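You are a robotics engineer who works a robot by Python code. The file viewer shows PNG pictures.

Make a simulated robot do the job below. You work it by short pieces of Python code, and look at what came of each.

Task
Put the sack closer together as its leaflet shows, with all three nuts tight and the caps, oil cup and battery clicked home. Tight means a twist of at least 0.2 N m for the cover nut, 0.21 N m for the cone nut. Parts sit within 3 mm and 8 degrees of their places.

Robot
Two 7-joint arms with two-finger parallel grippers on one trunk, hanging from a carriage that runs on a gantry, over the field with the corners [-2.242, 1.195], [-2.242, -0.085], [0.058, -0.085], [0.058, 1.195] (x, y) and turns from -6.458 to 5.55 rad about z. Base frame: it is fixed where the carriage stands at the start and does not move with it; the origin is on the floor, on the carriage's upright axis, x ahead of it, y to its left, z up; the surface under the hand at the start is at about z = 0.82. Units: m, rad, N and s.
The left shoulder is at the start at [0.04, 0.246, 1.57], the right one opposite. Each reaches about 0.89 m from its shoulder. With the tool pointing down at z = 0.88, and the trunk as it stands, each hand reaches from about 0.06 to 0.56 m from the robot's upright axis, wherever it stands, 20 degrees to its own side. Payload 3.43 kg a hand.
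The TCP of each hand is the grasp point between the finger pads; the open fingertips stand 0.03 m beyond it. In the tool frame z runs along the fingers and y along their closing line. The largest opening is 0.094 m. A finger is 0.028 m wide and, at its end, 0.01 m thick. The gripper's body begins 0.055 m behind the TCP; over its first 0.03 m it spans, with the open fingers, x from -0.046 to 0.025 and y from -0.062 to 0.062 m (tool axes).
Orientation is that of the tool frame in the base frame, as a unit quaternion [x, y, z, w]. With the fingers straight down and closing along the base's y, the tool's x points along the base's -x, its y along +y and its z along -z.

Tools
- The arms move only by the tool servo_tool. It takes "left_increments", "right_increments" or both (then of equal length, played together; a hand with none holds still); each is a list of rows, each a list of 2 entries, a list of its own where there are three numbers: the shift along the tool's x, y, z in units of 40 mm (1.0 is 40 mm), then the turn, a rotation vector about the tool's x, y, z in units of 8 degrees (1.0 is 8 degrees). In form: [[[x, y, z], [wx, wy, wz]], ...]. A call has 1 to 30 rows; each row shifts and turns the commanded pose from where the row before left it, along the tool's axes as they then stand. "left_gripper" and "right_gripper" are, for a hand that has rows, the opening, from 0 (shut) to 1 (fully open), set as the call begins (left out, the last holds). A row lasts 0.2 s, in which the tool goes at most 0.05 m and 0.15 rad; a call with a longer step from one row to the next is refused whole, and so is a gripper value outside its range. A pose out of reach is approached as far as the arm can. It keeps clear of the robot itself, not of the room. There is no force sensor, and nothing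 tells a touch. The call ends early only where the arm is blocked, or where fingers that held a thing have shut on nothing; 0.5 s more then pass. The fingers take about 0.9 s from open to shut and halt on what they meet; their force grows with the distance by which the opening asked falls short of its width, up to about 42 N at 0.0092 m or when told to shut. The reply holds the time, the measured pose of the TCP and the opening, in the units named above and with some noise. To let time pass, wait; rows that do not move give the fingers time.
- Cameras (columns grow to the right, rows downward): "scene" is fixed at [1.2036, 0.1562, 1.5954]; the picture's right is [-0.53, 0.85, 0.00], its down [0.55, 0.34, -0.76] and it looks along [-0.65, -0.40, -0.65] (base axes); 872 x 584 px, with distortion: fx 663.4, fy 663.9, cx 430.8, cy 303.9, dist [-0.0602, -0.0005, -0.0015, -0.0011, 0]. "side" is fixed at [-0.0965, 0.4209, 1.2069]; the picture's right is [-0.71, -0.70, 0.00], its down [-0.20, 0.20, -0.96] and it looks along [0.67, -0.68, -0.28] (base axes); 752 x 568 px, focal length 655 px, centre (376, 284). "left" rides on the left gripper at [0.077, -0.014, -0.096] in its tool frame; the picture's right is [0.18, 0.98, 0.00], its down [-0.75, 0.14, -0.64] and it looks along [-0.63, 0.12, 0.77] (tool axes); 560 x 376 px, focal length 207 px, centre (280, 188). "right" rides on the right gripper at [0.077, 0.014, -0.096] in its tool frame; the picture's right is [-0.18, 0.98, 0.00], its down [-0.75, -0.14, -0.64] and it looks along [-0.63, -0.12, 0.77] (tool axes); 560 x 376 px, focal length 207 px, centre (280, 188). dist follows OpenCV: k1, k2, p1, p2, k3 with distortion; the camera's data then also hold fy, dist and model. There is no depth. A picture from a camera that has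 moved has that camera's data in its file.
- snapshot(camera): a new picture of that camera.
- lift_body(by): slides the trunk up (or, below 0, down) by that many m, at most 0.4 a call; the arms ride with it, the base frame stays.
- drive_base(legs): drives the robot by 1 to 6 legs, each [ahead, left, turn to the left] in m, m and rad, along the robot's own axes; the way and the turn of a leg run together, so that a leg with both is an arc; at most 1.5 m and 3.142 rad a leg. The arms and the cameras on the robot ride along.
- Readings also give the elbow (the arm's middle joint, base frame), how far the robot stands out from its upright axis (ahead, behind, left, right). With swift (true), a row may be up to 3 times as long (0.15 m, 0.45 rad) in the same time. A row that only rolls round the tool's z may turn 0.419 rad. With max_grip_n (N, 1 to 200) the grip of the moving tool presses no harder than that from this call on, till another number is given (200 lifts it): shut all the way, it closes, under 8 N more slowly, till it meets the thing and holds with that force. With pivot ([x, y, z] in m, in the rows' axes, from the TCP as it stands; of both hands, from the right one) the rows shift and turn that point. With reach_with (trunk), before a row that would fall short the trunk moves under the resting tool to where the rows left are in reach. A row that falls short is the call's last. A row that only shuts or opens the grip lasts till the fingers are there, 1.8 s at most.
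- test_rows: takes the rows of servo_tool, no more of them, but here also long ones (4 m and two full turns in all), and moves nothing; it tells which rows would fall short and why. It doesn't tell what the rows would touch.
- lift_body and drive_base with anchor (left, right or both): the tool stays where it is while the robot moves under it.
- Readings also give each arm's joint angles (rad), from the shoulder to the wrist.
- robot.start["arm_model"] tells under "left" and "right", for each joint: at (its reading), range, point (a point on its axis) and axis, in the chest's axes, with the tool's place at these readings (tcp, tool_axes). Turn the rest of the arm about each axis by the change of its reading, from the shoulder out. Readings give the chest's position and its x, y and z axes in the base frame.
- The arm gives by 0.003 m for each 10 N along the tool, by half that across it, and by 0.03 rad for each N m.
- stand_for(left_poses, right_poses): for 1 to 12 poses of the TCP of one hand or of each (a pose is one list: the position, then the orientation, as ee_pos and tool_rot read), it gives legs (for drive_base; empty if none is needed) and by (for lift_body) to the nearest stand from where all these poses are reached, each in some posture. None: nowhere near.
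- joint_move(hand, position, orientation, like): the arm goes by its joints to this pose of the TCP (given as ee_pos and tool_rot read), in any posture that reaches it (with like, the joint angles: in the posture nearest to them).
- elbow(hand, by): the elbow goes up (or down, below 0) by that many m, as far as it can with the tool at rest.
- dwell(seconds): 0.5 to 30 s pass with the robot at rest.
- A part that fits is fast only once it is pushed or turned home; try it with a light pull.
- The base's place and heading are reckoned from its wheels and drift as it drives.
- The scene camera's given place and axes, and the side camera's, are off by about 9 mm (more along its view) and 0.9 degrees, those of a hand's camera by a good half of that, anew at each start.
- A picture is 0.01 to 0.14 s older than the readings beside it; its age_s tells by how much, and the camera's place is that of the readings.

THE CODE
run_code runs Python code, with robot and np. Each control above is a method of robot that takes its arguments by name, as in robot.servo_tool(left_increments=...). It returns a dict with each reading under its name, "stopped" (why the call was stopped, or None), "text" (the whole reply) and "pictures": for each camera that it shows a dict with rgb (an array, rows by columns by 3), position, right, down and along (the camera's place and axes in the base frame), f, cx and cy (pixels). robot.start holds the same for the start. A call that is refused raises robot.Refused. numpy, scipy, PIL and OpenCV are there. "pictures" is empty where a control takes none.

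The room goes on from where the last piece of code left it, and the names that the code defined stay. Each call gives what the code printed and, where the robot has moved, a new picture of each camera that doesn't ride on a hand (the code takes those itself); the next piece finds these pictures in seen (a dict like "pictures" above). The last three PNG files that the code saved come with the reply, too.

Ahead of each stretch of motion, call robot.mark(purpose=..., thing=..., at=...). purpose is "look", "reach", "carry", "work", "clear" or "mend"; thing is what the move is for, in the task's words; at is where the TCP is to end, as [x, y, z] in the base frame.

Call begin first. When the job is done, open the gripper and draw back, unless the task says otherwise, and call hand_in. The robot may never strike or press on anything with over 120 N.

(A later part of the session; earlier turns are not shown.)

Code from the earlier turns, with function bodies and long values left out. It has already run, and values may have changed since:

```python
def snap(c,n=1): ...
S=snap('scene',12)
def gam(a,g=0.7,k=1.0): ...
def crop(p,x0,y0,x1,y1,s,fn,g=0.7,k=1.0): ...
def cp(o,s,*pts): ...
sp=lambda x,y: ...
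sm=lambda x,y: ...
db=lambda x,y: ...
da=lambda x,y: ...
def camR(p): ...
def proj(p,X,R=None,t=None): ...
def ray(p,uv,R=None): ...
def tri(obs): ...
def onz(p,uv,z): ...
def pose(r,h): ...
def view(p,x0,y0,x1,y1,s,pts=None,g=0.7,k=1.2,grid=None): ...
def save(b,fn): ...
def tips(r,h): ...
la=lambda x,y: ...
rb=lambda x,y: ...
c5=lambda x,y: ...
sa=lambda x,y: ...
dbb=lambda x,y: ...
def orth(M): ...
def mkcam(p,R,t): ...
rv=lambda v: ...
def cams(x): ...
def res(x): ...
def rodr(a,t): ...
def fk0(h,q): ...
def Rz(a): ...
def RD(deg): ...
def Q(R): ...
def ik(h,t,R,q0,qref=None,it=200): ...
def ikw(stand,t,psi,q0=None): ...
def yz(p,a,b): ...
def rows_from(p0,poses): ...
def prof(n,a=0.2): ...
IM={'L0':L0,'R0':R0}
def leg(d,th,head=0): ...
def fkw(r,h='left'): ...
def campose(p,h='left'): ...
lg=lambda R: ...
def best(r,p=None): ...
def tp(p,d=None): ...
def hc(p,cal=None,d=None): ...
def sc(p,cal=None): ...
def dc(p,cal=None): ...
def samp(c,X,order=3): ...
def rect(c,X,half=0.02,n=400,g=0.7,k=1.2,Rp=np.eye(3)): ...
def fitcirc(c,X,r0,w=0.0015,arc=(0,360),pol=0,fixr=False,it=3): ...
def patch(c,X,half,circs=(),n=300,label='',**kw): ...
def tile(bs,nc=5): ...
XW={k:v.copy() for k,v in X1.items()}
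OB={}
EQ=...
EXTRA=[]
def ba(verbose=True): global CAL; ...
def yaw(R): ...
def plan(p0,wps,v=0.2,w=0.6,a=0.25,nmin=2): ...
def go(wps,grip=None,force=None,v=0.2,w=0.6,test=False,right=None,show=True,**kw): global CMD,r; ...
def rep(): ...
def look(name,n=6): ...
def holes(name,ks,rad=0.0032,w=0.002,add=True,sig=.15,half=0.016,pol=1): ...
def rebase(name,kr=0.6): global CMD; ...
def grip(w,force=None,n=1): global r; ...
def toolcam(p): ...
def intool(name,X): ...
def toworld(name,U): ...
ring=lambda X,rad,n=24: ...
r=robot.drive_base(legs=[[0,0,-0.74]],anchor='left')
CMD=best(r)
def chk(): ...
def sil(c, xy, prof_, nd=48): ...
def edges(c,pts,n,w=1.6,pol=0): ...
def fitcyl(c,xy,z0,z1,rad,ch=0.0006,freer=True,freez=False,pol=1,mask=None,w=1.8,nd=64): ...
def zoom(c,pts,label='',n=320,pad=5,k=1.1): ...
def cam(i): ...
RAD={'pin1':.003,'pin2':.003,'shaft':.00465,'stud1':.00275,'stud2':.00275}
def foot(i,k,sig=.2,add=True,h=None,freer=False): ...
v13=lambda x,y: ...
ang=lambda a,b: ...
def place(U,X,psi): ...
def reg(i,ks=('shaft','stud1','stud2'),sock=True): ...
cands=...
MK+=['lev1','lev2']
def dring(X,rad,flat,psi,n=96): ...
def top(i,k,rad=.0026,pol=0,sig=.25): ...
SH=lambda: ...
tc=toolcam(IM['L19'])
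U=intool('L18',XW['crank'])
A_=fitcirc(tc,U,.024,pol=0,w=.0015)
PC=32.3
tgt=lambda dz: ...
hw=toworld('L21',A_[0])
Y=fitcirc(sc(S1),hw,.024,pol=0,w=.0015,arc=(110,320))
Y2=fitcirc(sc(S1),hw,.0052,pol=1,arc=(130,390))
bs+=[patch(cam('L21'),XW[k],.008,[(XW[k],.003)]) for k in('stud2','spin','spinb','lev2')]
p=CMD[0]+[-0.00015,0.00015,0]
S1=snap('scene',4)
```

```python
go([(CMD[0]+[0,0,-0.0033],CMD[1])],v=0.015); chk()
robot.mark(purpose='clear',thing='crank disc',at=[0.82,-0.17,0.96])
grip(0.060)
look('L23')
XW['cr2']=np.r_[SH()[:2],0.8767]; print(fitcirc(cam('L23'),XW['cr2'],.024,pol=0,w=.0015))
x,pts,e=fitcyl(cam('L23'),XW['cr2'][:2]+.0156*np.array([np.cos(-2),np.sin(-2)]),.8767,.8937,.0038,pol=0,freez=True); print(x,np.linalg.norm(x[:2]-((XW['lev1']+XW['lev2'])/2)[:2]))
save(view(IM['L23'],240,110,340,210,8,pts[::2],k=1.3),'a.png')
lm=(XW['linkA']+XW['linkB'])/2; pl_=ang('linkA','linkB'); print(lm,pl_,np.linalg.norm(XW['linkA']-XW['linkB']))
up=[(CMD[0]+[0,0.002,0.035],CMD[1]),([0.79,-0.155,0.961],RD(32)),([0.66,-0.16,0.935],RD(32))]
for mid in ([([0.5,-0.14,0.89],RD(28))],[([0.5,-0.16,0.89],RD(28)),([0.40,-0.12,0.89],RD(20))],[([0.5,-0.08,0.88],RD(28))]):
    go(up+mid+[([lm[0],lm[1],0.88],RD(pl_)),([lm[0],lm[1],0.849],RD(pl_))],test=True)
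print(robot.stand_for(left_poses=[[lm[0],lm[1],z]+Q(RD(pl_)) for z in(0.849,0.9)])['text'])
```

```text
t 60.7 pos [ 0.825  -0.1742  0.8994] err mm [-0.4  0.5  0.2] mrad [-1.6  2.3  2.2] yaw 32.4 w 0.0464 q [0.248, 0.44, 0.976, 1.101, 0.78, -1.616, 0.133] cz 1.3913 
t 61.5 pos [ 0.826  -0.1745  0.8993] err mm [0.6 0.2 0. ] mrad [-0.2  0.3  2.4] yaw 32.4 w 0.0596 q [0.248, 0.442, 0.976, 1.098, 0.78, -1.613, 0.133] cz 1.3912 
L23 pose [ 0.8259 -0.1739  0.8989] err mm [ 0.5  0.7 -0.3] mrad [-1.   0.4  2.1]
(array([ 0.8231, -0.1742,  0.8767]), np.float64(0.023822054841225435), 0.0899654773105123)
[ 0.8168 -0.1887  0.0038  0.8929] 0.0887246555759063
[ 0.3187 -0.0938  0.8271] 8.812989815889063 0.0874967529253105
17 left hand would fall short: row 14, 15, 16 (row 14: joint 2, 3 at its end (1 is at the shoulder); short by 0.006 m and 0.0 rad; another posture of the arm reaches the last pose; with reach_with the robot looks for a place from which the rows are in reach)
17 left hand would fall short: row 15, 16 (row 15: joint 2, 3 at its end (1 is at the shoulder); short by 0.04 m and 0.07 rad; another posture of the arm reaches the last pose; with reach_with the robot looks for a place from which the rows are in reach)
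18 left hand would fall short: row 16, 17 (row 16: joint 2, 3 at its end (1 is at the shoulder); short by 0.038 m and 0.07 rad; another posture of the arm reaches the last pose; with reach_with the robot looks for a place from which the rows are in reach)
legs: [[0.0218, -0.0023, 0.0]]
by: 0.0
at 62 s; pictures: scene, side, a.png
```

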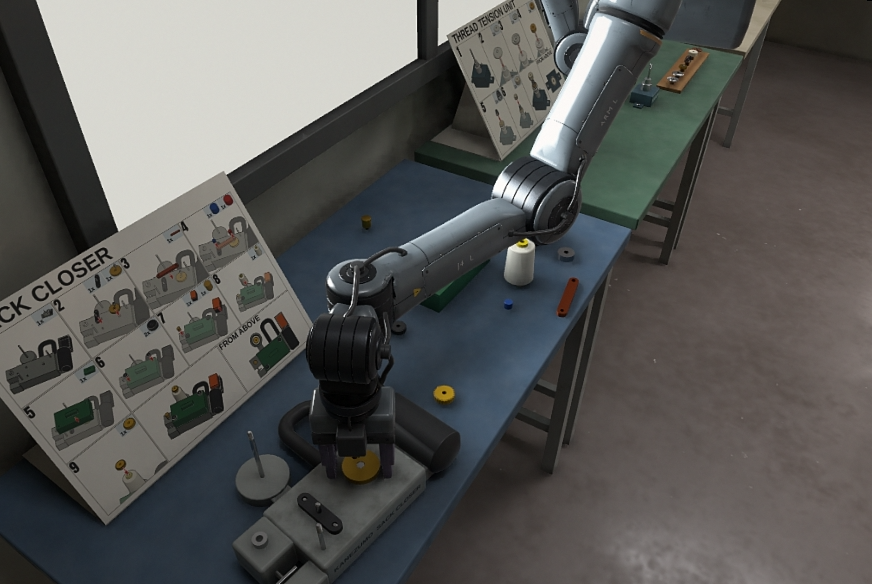

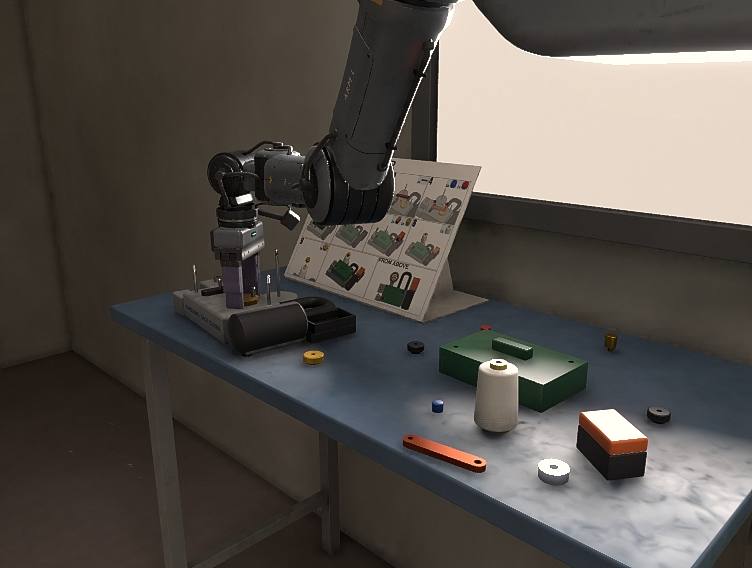

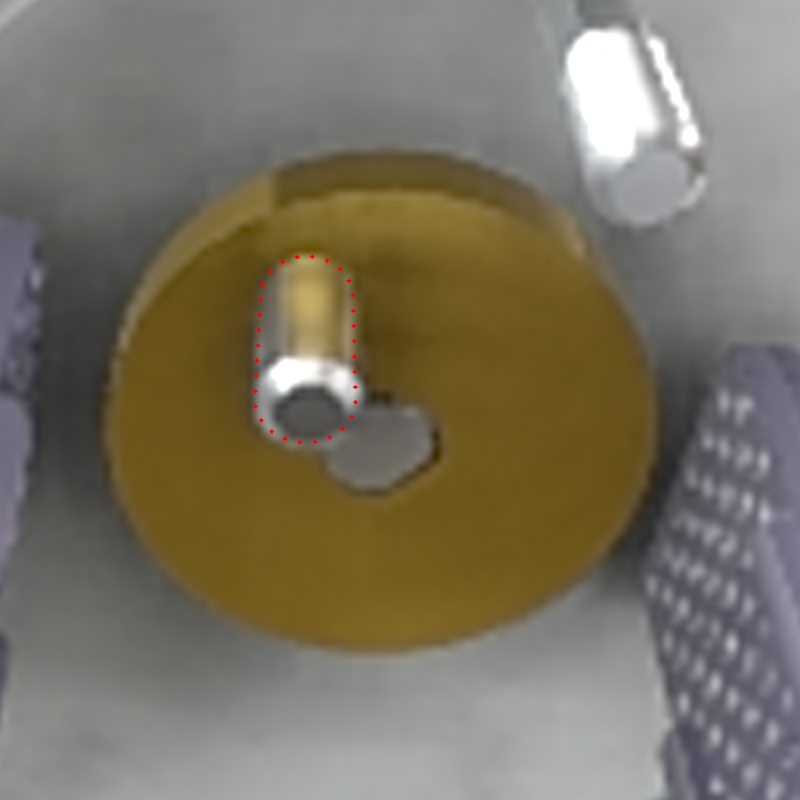

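```python
for mid in ([([0.5,-0.16,0.885],RD(28)),([0.38,-0.125,0.875],RD(15)),([0.33,-0.11,0.872],RD(10))],[([0.5,-0.13,0.875],RD(28))]):
    go(up+mid+[([lm[0],lm[1],0.868],RD(pl_)),([lm[0],lm[1],0.849],RD(pl_))],test=True,v=0.125)
for xx in (0.56,0.52,0.48):
    go(up[:2]+[([0.67,-0.125,0.935],RD(32)),([xx+0.03,-0.098,0.885],RD(22)),([xx,lm[1],0.875],RD(pl_)),([xx,lm[1],0.849],RD(pl_))],test=True)
for xx in (0.56,0.52):
    go(up[:2]+[([0.67,-0.16,0.935],RD(32)),([xx+0.03,-0.16,0.885],RD(22)),([xx,-0.16,0.875],RD(pl_)),([xx,-0.16,0.849],RD(pl_))],test=True)
```

```text
26 left hand would fall short: row 22, 23, 24, 25 (row 22: joint 2, 3 at its end (1 is at the shoulder); short by 0.01 m and 0.017 rad; another posture of the arm reaches the last pose; with reach_with the robot looks for a place from which the rows are in reach)
26 left hand would fall short: row 23, 24, 25 (row 23: joint 2, 3 at its end (1 is at the shoulder); short by 0.023 m and 0.035 rad; another posture of the arm reaches the last pose; with reach_with the robot looks for a place from which the rows are in reach)
12 every row is in reach
13 every row is in reach
14 every row is in reach
12 every row is in reach
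13 every row is in reach
at 62 s; pictures: scene, side
```

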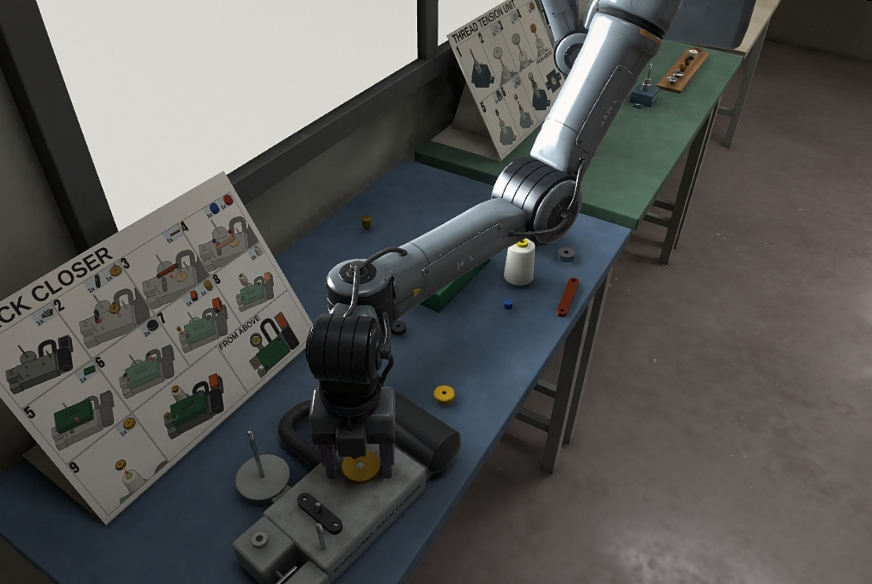

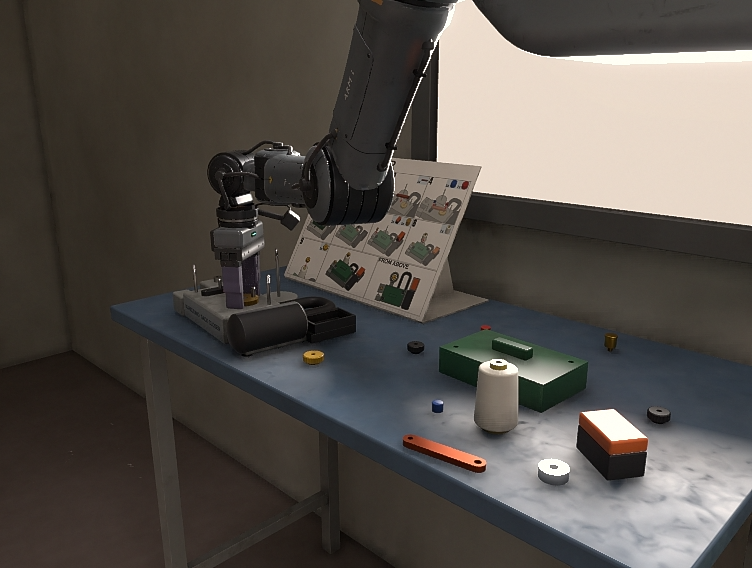

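```python
def drive(dx,dy,**kw):
    global r,CMD
    h=np.arctan2(r['chest axes'][0][1],r['chest axes'][0][0]); c0=np.array(r['chest position'])
    r=robot.drive_base(legs=[leg([dx,dy],0,h)],**kw); h2=np.arctan2(r['chest axes'][0][1],r['chest axes'][0][0])
    CMD=best(r); print('chest',r['chest position'],h2,r['robot x, y, heading'],r.get('cut short')); rep()
robot.mark(purpose='reach',thing='red link (step 3)',at=[float(lm[0]),float(lm[1]),0.849])
go(up[:2]+[([0.67,-0.12,0.935],RD(32)),([0.59,-0.096,0.895],RD(22)),([0.56,lm[1],0.884],RD(pl_))]); chk()
drive(lm[0]-0.56,0)
look('L24')
save(view(IM['L24'],0,0,560,280,3,k=1.0),'a.png')
S1=snap('scene',8); IM['S2']=S1; save(np.hstack([view(S,230,400,400,570,5,k=1.8),view(S1,230,400,400,570,5,k=1.8)]),'b.png')
for i in('S','S2'): print(fitcirc(cam(i),XW['sock'],.0042,pol=1))
```

```text
t 64.4 pos [ 0.5589 -0.0924  0.8839] err mm [-1.1  1.5 -0.1] mrad [ 2.5  0.2 -1. ] yaw 8.8 w 0.0594 q [-0.353, -0.19, 0.805, 2.042, 0.927, -1.726, -0.197] cz 1.391 
chest [-0.1812, -0.0577, 1.3916] -1.3838144013624756 [-0.1793, -0.0562, -1.38] None
t 66.4 pos [ 0.3221 -0.0911  0.8843] err mm [0. 0. 0.] mrad [0. 0. 0.] yaw 8.9 w 0.0594 q [-0.351, -0.188, 0.806, 2.04, 0.927, -1.728, -0.197] cz 1.3916 
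L24 pose [ 0.3218 -0.0917  0.8839] err mm [-0.33 -0.58 -0.31] mrad [ 0.1 -0.  -0.5]
(array([ 0.97  , -0.2148,  0.8776]), np.float64(0.00421921676115227), 0.07872863678674857)
(array([ 0.97  , -0.2148,  0.8776]), np.float64(0.004213765580573518), 0.0776499674020048)
at 66 s; pictures: scene, side, a.png, b.png
```

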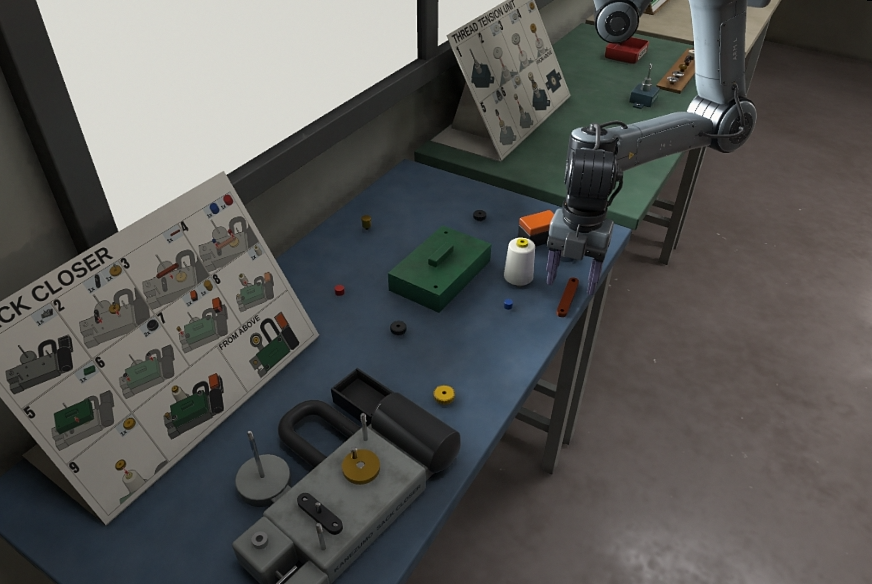

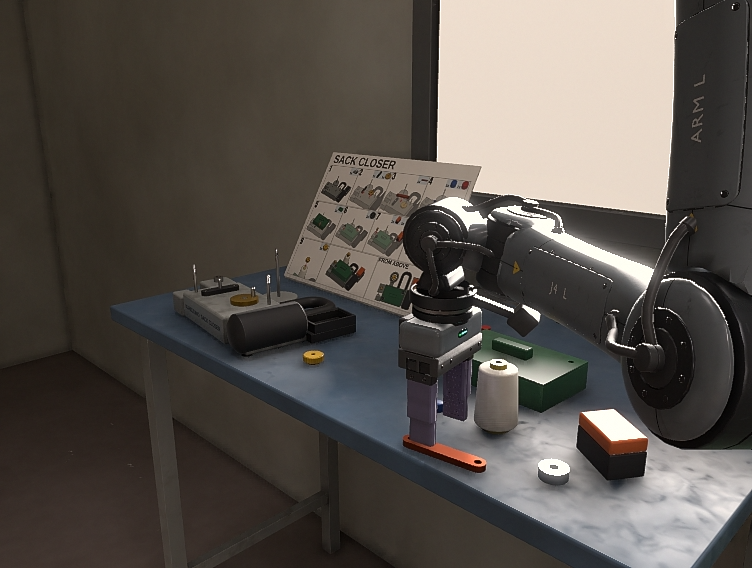

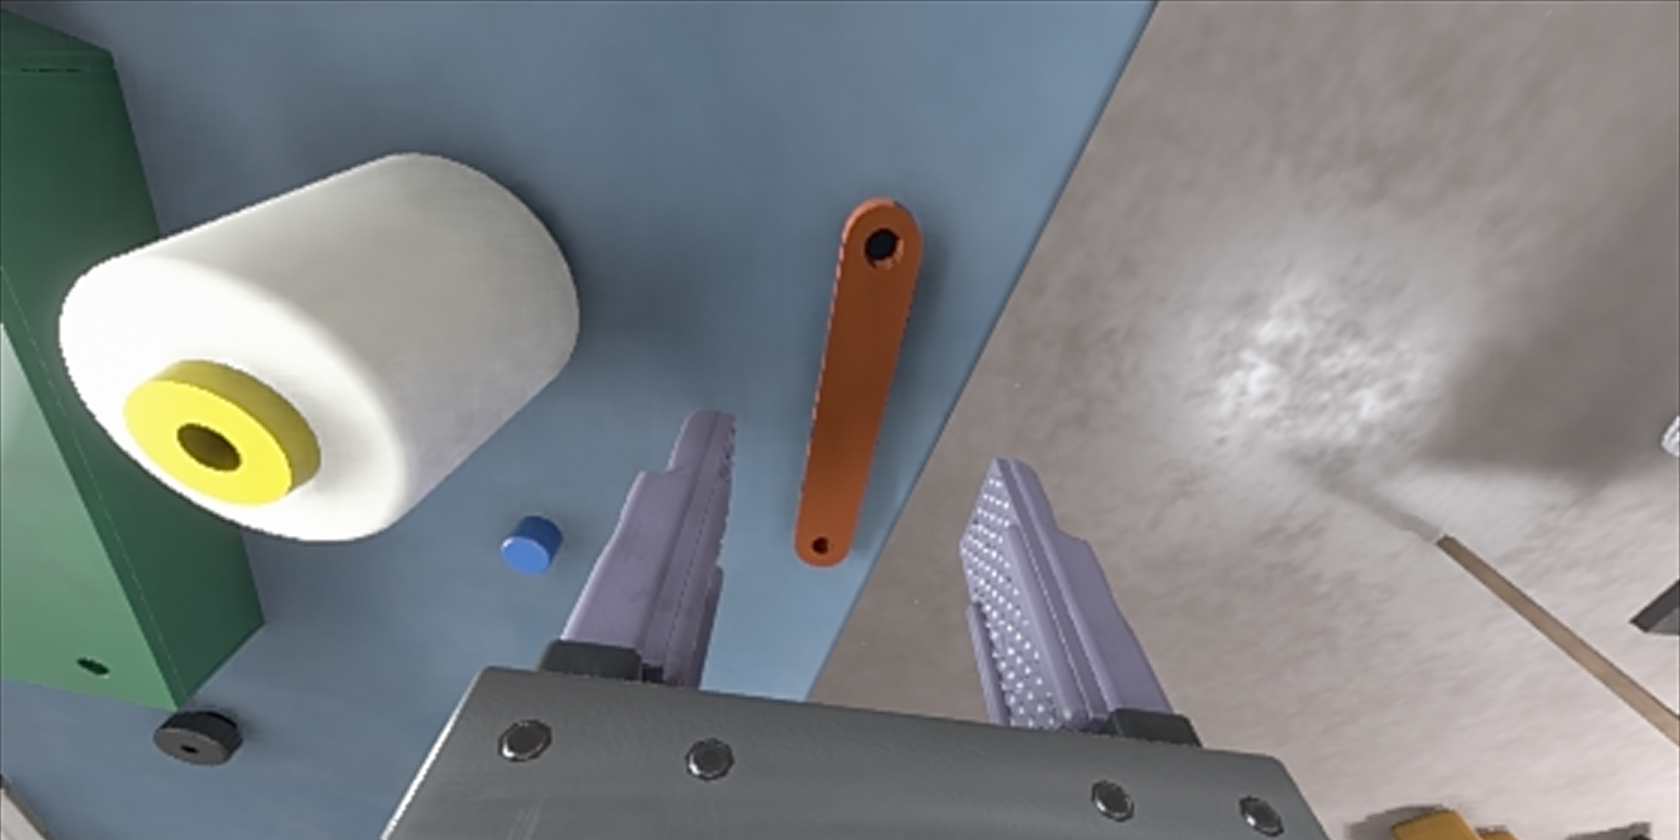

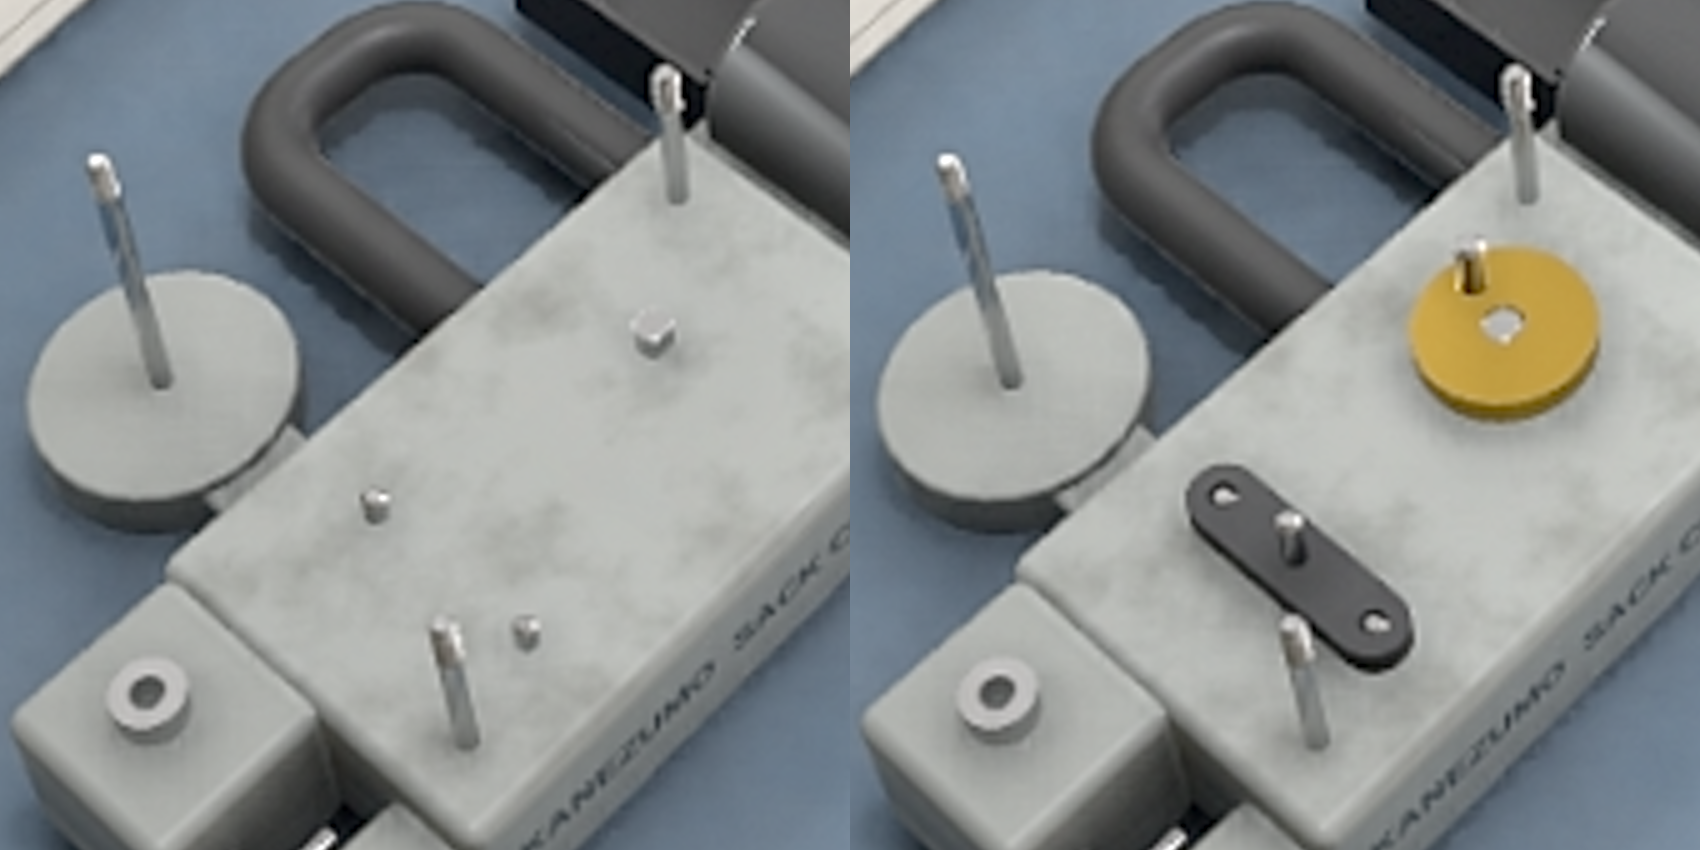

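```python
def ends(c,A,B,rad=.0088,add=None):
    a=np.degrees(np.arctan2((B-A)[1],(B-A)[0]))
    return fitcirc(c,A,rad,pol=0,w=.001,arc=(a+80,a+280)),fitcirc(c,B,rad,pol=0,w=.001,arc=(a-100,a+100))
bs=holes('L24',['linkA'],rad=.0043,pol=0,w=.001,sig=.25)+holes('L24',['linkB'],pol=0,w=.001,sig=.25)+holes('L24',['cone'],rad=.0035)+holes('L24',['covh_near'],rad=.0035,sig=.2)+holes('L24',['blue'],rad=.0075,pol=0,w=.0015,sig=.2)
print(ends(cam('L24'),XW['linkA'],XW['linkB']))
ba(); rebase('L24'); save(tile(bs),'b.png')
lm=(XW['linkA']+XW['linkB'])/2+[.002,.0003,0]; pl_=ang('linkA','linkB'); print(lm,pl_,np.linalg.norm(XW['linkA']-XW['linkB']))
go([([lm[0],lm[1],0.866],RD(pl_)),([lm[0],lm[1],0.8488],RD(pl_))],v=0.04,grip=0.034); chk()
grip(0,12)
look('L25')
save(view(IM['L25'],0,0,560,280,3,k=1.0),'a.png')
```

```text
L24 linkA [ 0.2753 -0.1012  0.8271] [-0.13 -0.63] r 4.3 0.09
L24 linkB [ 0.362  -0.0879  0.827 ] [ 0.13 -0.72] r 2.94 0.21
L24 cone [ 0.3162 -0.1928  0.9038] [ 0.11 -0.59] r 3.83 0.05
L24 covh_near [ 0.4548 -0.2878  0.8581] [ 1.75 -1.6 ] r 3.64 0.15
L24 blue [ 0.3936 -0.1753  0.8305] [ 0.18 -0.8 ] r 7.29 0.13
((array([ 0.2754, -0.1012,  0.8271]), np.float64(0.008977170250672148), 0.0967633279145117), (array([ 0.3619, -0.0875,  0.827 ]), np.float64(0.008722752577669135), 0.04882289523780248))
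  big D stud2 [-0.933   0.2117]
rms 0.588740970351024 handcal [ 3.952  -4.2397 -2.3291  2.7352  4.8072  5.1324] sd [0.2071 0.1891 0.3011 0.6898 0.8455 0.7375]
[ 0.3205 -0.0938  0.8269] 8.827937745215001 0.0875646335855104
t 68.1 pos [ 0.3211 -0.0941  0.8507] err mm [ 0.6 -0.3  1.9] mrad [-0.9  2.9  0.3] yaw 8.8 w 0.0386 q [-0.241, -0.229, 0.873, 1.923, 1.038, -1.623, -0.393] cz 1.392 
t 69.8 pos [ 0.3219 -0.0932  0.8504] err mm [1.3 0.6 1.6] mrad [ 1.4  1.8 -3.6] yaw 8.6 w 0.0175 q [-0.243, -0.23, 0.873, 1.925, 1.035, -1.62, -0.394] cz 1.3919 
L25 pose [ 0.3216 -0.0933  0.8503] err mm [1.08 0.46 1.51] mrad [ 1.3  1.4 -3.2]
at 70 s; pictures: scene, side, b.png, a.png
```

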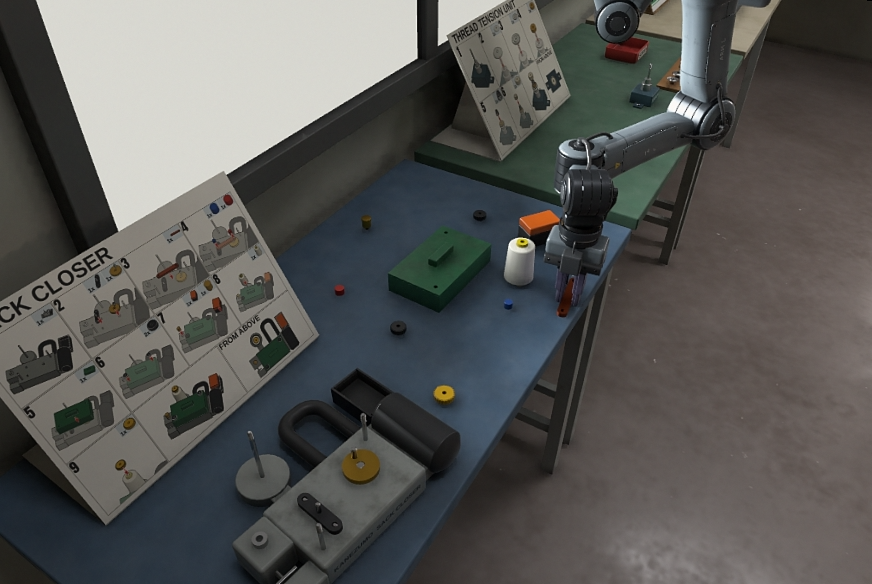

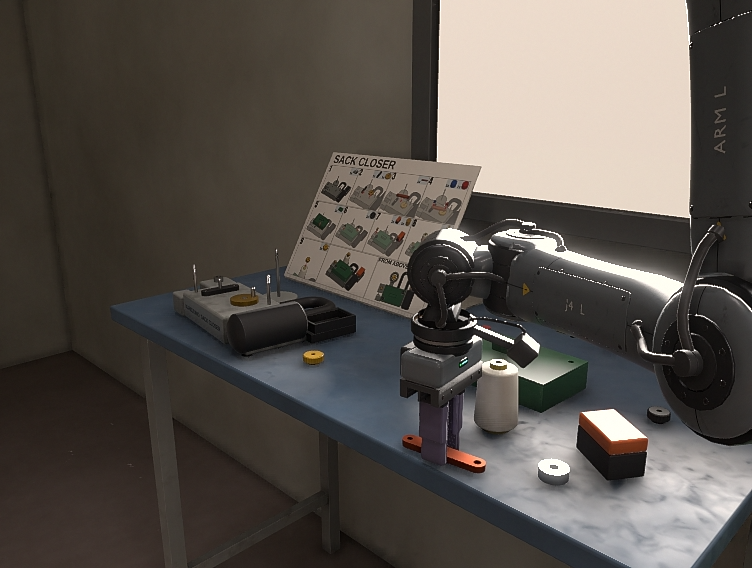

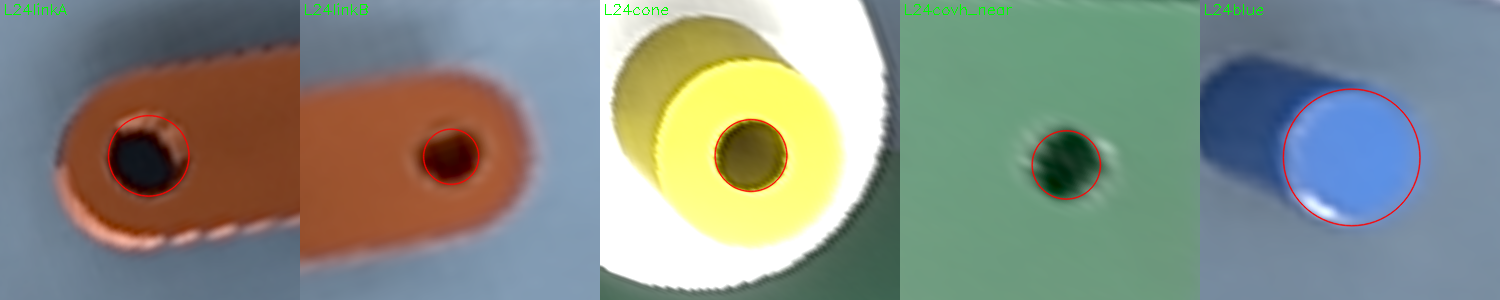

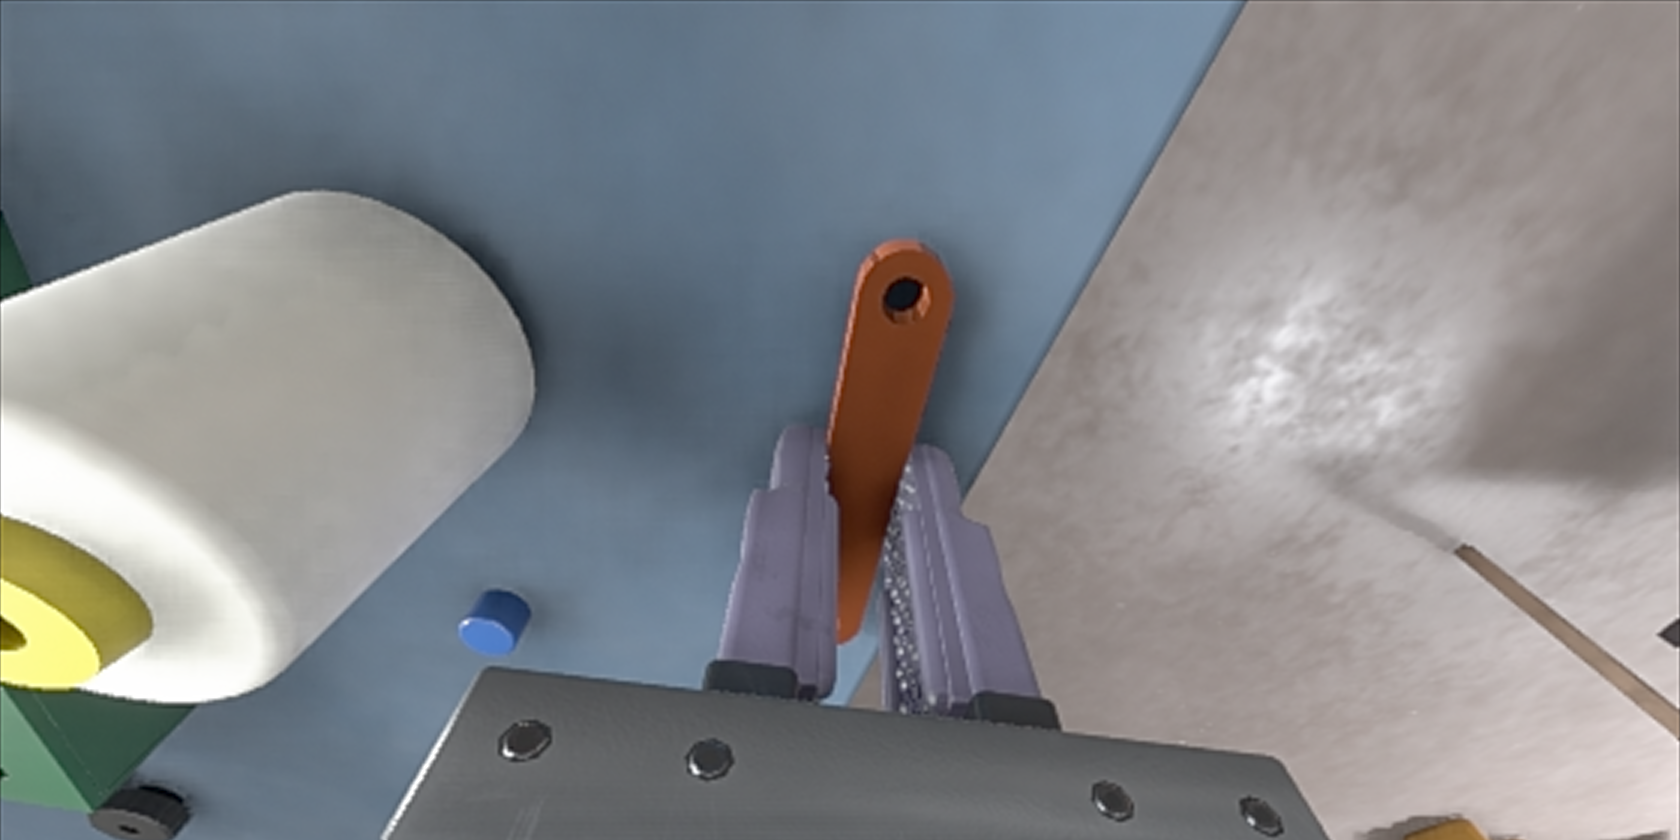

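```python
tc=toolcam(IM['L25']); UA=intool('L25',XW['linkA']); UA[2]=-0.0226; UB=UA+[.0875,0,0]
A_=fitcirc(tc,UA,.0043,pol=0,w=.001); print(A_,ends(tc,A_[0],UB)[0])
robot.mark(purpose='carry',thing='red link onto the crank and lever pins',at=[0.863,-0.184,0.907])
go([(CMD[0]+[0.003,-0.001,0.016],CMD[1]),([0.36,-0.108,0.875],RD(12))],v=0.07); chk()
look('L26',4); A2=fitcirc(toolcam(IM['L26']),A_[0],.0043,pol=0,w=.001); print(A2)
save(np.vstack([rect(toolcam(IM[i]),[0,0,UA[2]],.06,1500,k=1.3)[550:950] for i in('L25','L26')]),'a.png')
if np.linalg.norm(A2[0]-A_[0])<0.0004:
    drive(0.0570-r['chest position'][0],-0.068-r['chest position'][1])
```

```text
(array([-0.0467,  0.0002, -0.0226]), np.float64(0.004272719731141749), 0.07197221056593195) (array([-0.0466,  0.0003, -0.0226]), np.float64(0.008975610618812807), 0.08496375425235492)
t 71.5 pos [ 0.36   -0.1068  0.8755] err mm [0.  1.2 0.5] mrad [ 4.2 -1.7 -4.1] yaw 11.8 w 0.0175 q [-0.278, -0.068, 0.798, 1.902, 1.033, -1.742, -0.225] cz 1.3919 
L26 pose [ 0.3596 -0.1072  0.875 ] err mm [-0.35  0.78  0.02] mrad [ 3.6 -1.3 -4.3]
(array([-0.0468,  0.0003, -0.0226]), np.float64(0.0044307323557048915), 0.07715928001581718)
chest [0.0563, -0.0688, 1.391] -1.3855405200509836 [0.0595, -0.0697, -1.382] None
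t 73.5 pos [ 0.5975 -0.1195  0.8754] err mm [0. 0. 0.] mrad [0. 0. 0.] yaw 11.7 w 0.0175 q [-0.278, -0.07, 0.796, 1.902, 1.033, -1.74, -0.225] cz 1.391
at 74 s; pictures: scene, side, a.png
```

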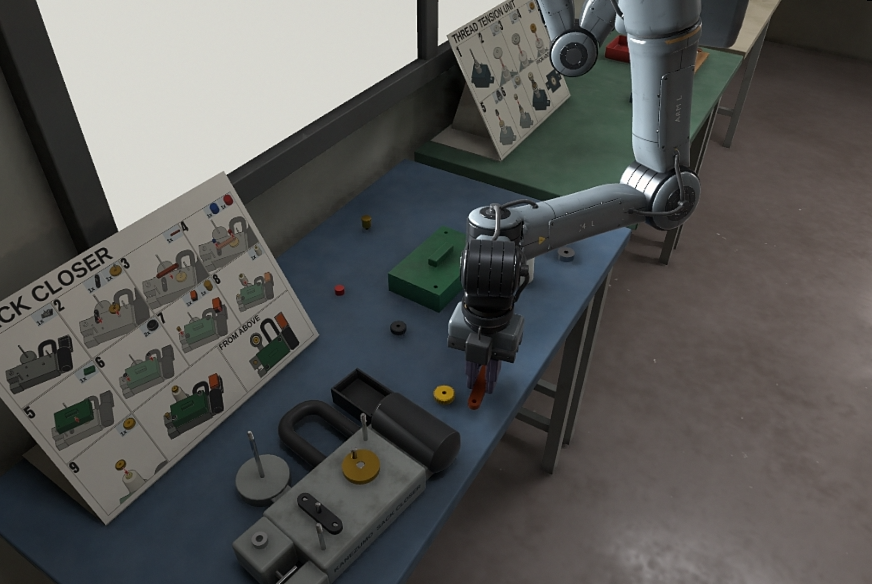

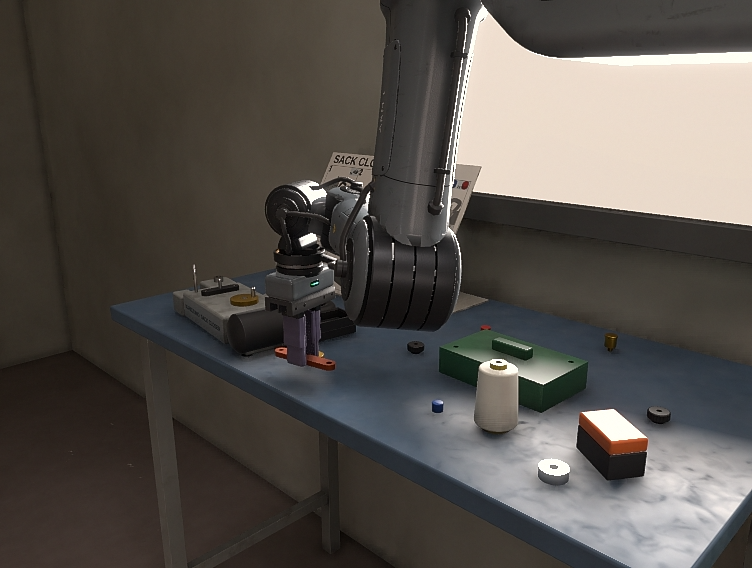

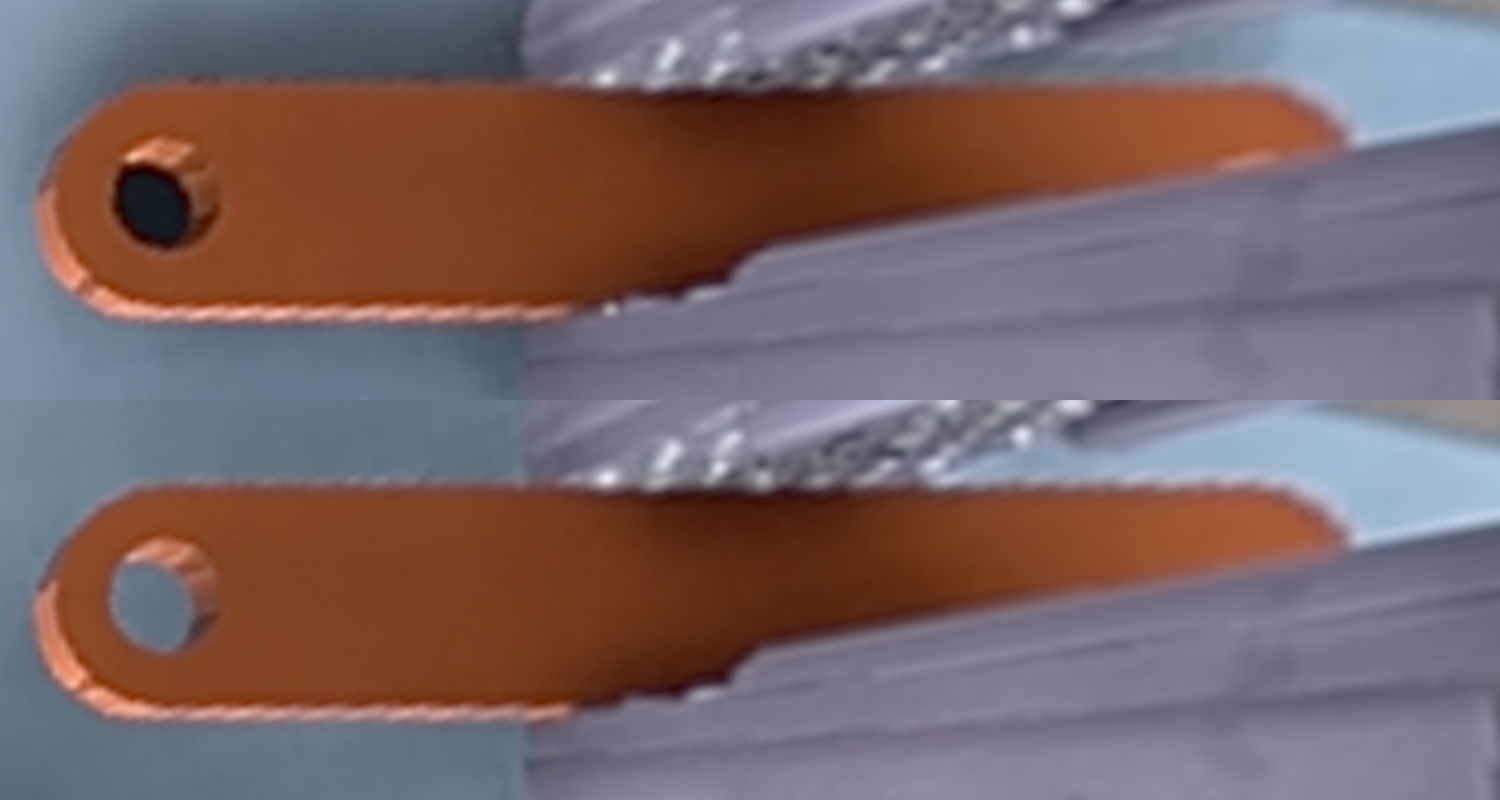

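```python
c=cam('S2'); Y=fitcirc(c,XW['cr2'],.024,pol=0,w=.0012); print('disc',Y); print('lever',ends(c,XW['lev1'],XW['lev2']),XW['lev1'],XW['lev2'])
XW['cp']=np.r_[Y[0][:2]+[-.0063,-.0145],.8932]; XW['lp']=np.r_[((XW['lev1']+XW['lev2'])/2)[:2],.8932]
wp=[([0.615,-0.128,0.915],RD(28)),([0.66,-0.14,0.94],RD(34)),([0.76,-0.15,0.945],RD(30)),([0.835,-0.153,0.94],RD(14)),([0.858,-0.155,0.936],RD(7.3))]
go(wp,v=0.13); chk()
look('L27'); print(fitcirc(toolcam(IM['L27']),A_[0],.0043,pol=0,w=.001))
MK+=['cp','lp']
save(view(IM['L27'],40,20,520,270,3.5,proj(hc(IM['L27']),np.array([XW[k] for k in MK])),k=1.0),'a.png')
```

```text
disc (array([ 0.8241, -0.1745,  0.8767]), np.float64(0.023994996665753447), 0.09972220621930106)
lever ((array([ 0.9089, -0.1519,  0.8764]), np.float64(0.008887239915195796), 0.10106990375665958), (array([ 0.9009, -0.204 ,  0.8765]), np.float64(0.009187639109315799), 0.10586434629185693)) [ 0.9089 -0.152   0.8764] [ 0.901  -0.2041  0.8765]
t 76.8 pos [ 0.8573 -0.1548  0.9357] err mm [-0.7  0.2 -0.3] mrad [ 0.7  2.  -4.8] yaw 7.0 w 0.0175 q [0.209, 0.515, 1.059, 1.124, 0.473, -1.689, -0.091] cz 1.3909 
L27 pose [ 0.8578 -0.1549  0.9358] err mm [-0.2   0.07 -0.21] mrad [ 0.8  2.3 -3.9]
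(array([-0.047 ,  0.0004, -0.0226]), np.float64(0.004161544058123599), 0.1390363952055882)
at 77 s; pictures: scene, side, a.png
```

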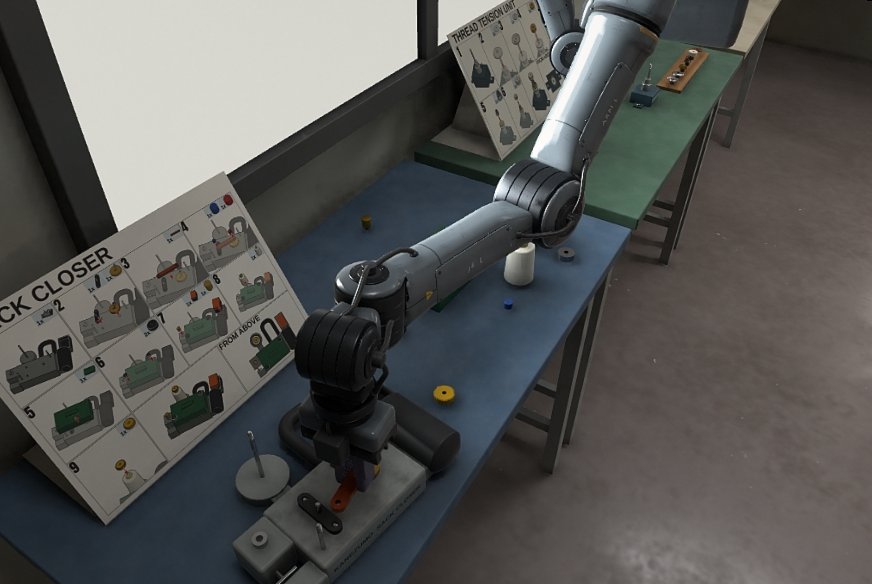

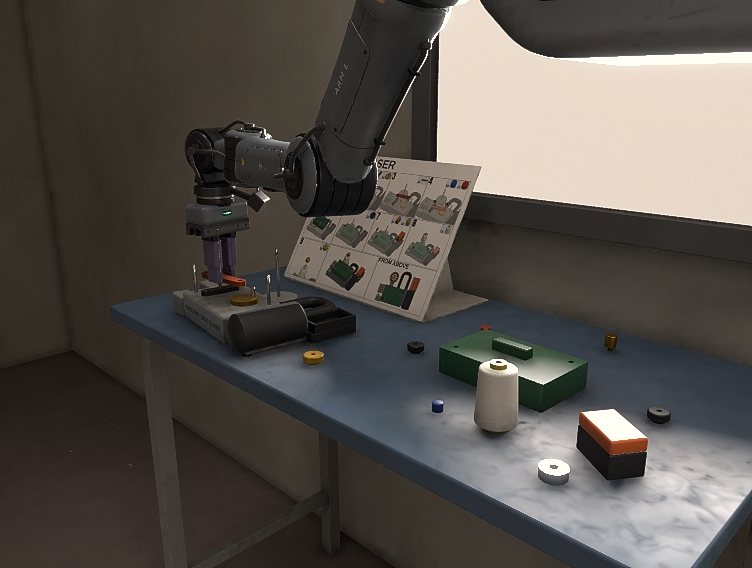

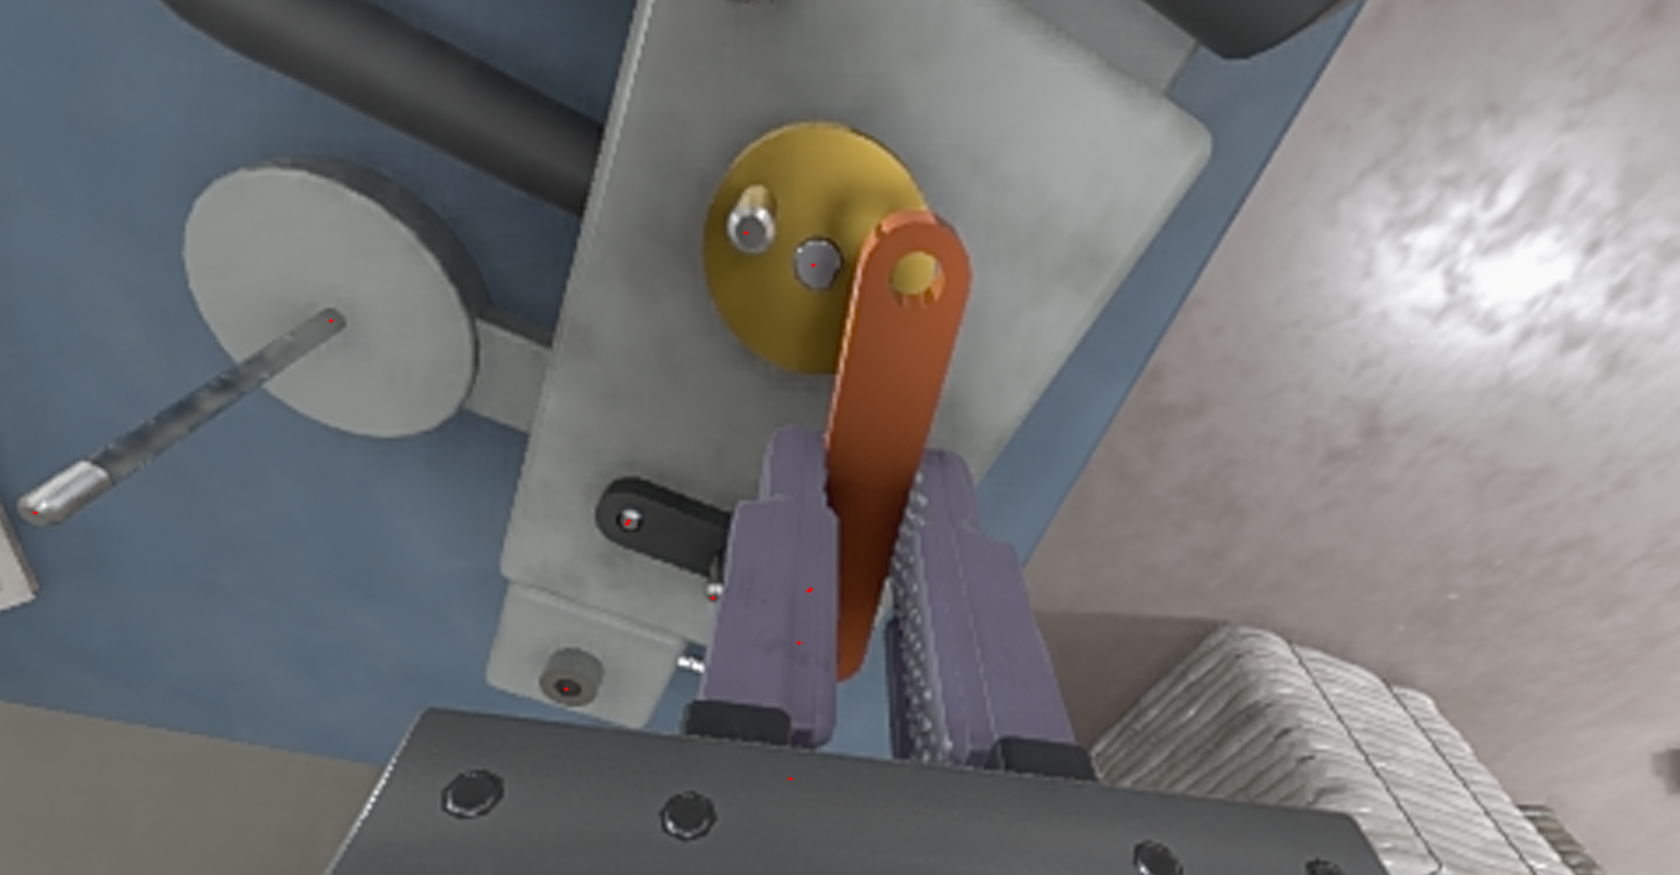

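```python
def addc(i,k,rad,pol=0,w=.0012,arc=(0,360),sig=.12,fixr=False,half=None):
    c=cam(i); Y=fitcirc(c,XW[k],rad,pol=pol,w=w,arc=arc,fixr=fixr,it=4); OB[i,k]=(proj(c,Y[0]),sig)
    print(i,k,Y[0],np.round((Y[0]-XW[k])[:2]*1e3,2),round(Y[1]*1e3,2),round(Y[2],2)); return patch(c,XW[k],half or max(.008,rad*1.3),[Y[:2]],label=i+k,k=1.2 if i[0]=='L' else 1.8)
bs=[addc('S2','cr2',.024),addc('L23','cr2',.024),addc('L27','cr2',.024,arc=(120,360)),addc('L23','cp',.0026,pol=1),addc('L27','cp',.0026,pol=1),addc('L27','sock',.0042,pol=1),
 addc('L27','lev2',.009,arc=(-180,0),fixr=True,sig=.2),addc('S2','lev2',.009,arc=(-190,0),fixr=True,sig=.15),addc('S2','lev1',.009,arc=(-10,180),fixr=True,sig=.15),addc('L16','lev1',.009,arc=(-10,180),fixr=True,sig=.15),addc('L16','lev2',.009,arc=(-190,0),fixr=True,sig=.15)]
OB['L27','spin']=(v13(38,510),.4); OB['L27','spinb']=(v13(332,321),.4)
OB['L23','stud2']=(np.array([240+647/8,110+189/8]),.3)
OB['L16','lp']=(np.array([240+358/8,100+650/8]),.3); OB['S2','lp']=(np.array([230+(1290-850)/5,400+521/5]),.3); OB['S2','cp']=(np.array([230+(1470-850)/5,400+250/5]),.4)
XW['lpb']=np.r_[XW['lp'][:2],.8765]
EXTRA.append(lambda X,l:(X['lp']-(X['lev1']+X['lev2'])/2)[:2]/.0002)
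EXTRA.append(lambda X,l:(np.linalg.norm((X['cp']-X['cr2'])[:2])-.0156)/.00015)
EQ[-1].append('cr2')
ba()
for k in['cp','lp','cr2','lev1','lev2']:print(k,XW[k])
print(np.linalg.norm((XW['cp']-XW['lp'])[:2]),ang('cp','lp'),np.linalg.norm(XW['linkA']-XW['linkB']),IM['L27']['d']*1e3)
save(tile(bs,6),'a.png')
```

```text
S2 cr2 [ 0.8241 -0.1745  0.8767] [-0.11  0.5 ] 23.99 0.1
L23 cr2 [ 0.8231 -0.1742  0.8767] [-1.03  0.82] 23.81 0.08
L27 cr2 [ 0.8233 -0.174   0.8767] [-0.84  1.01] 23.93 0.12
L23 cp [ 0.8171 -0.1881  0.8932] [-0.7   0.91] 2.59 0.06
L27 cp [ 0.8174 -0.1882  0.8932] [-0.42  0.83] 2.75 0.04
L27 sock [ 0.9692 -0.2142  0.8777] [-0.75  0.51] 4.15 0.08
L27 lev2 [ 0.9    -0.2035  0.8765] [-0.96  0.57] 9.0 0.08
S2 lev2 [ 0.9008 -0.2042  0.8765] [-0.19 -0.11] 9.0 0.1
S2 lev1 [ 0.9089 -0.152   0.8764] [ 0.02 -0.03] 9.0 0.12
L16 lev1 [ 0.9088 -0.1519  0.8764] [-0.09  0.16] 9.0 0.11
L16 lev2 [ 0.9005 -0.2043  0.8765] [-0.45 -0.19] 9.0 0.1
  big D stud2 [-1.014   0.1565]
rms 0.6123730075730341 handcal [ 3.9969 -4.3729 -2.344   2.6845  4.722   4.7065] sd [0.185  0.1703 0.2957 0.6533 0.804  0.7046]
cp [ 0.8175 -0.1886  0.893 ]
lp [ 0.9043 -0.1779  0.8928]
cr2 [ 0.8236 -0.1744  0.8764]
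lev1 [ 0.9086 -0.1517  0.8764]
lev2 [ 0.9005 -0.204   0.8764]
0.08745646796519868 7.026538738112346 0.08755276696834367 [ 0.114  -0.2545  0.1797 -0.1621 -0.2213  0.25  ]
at 77 s; pictures: a.png
```

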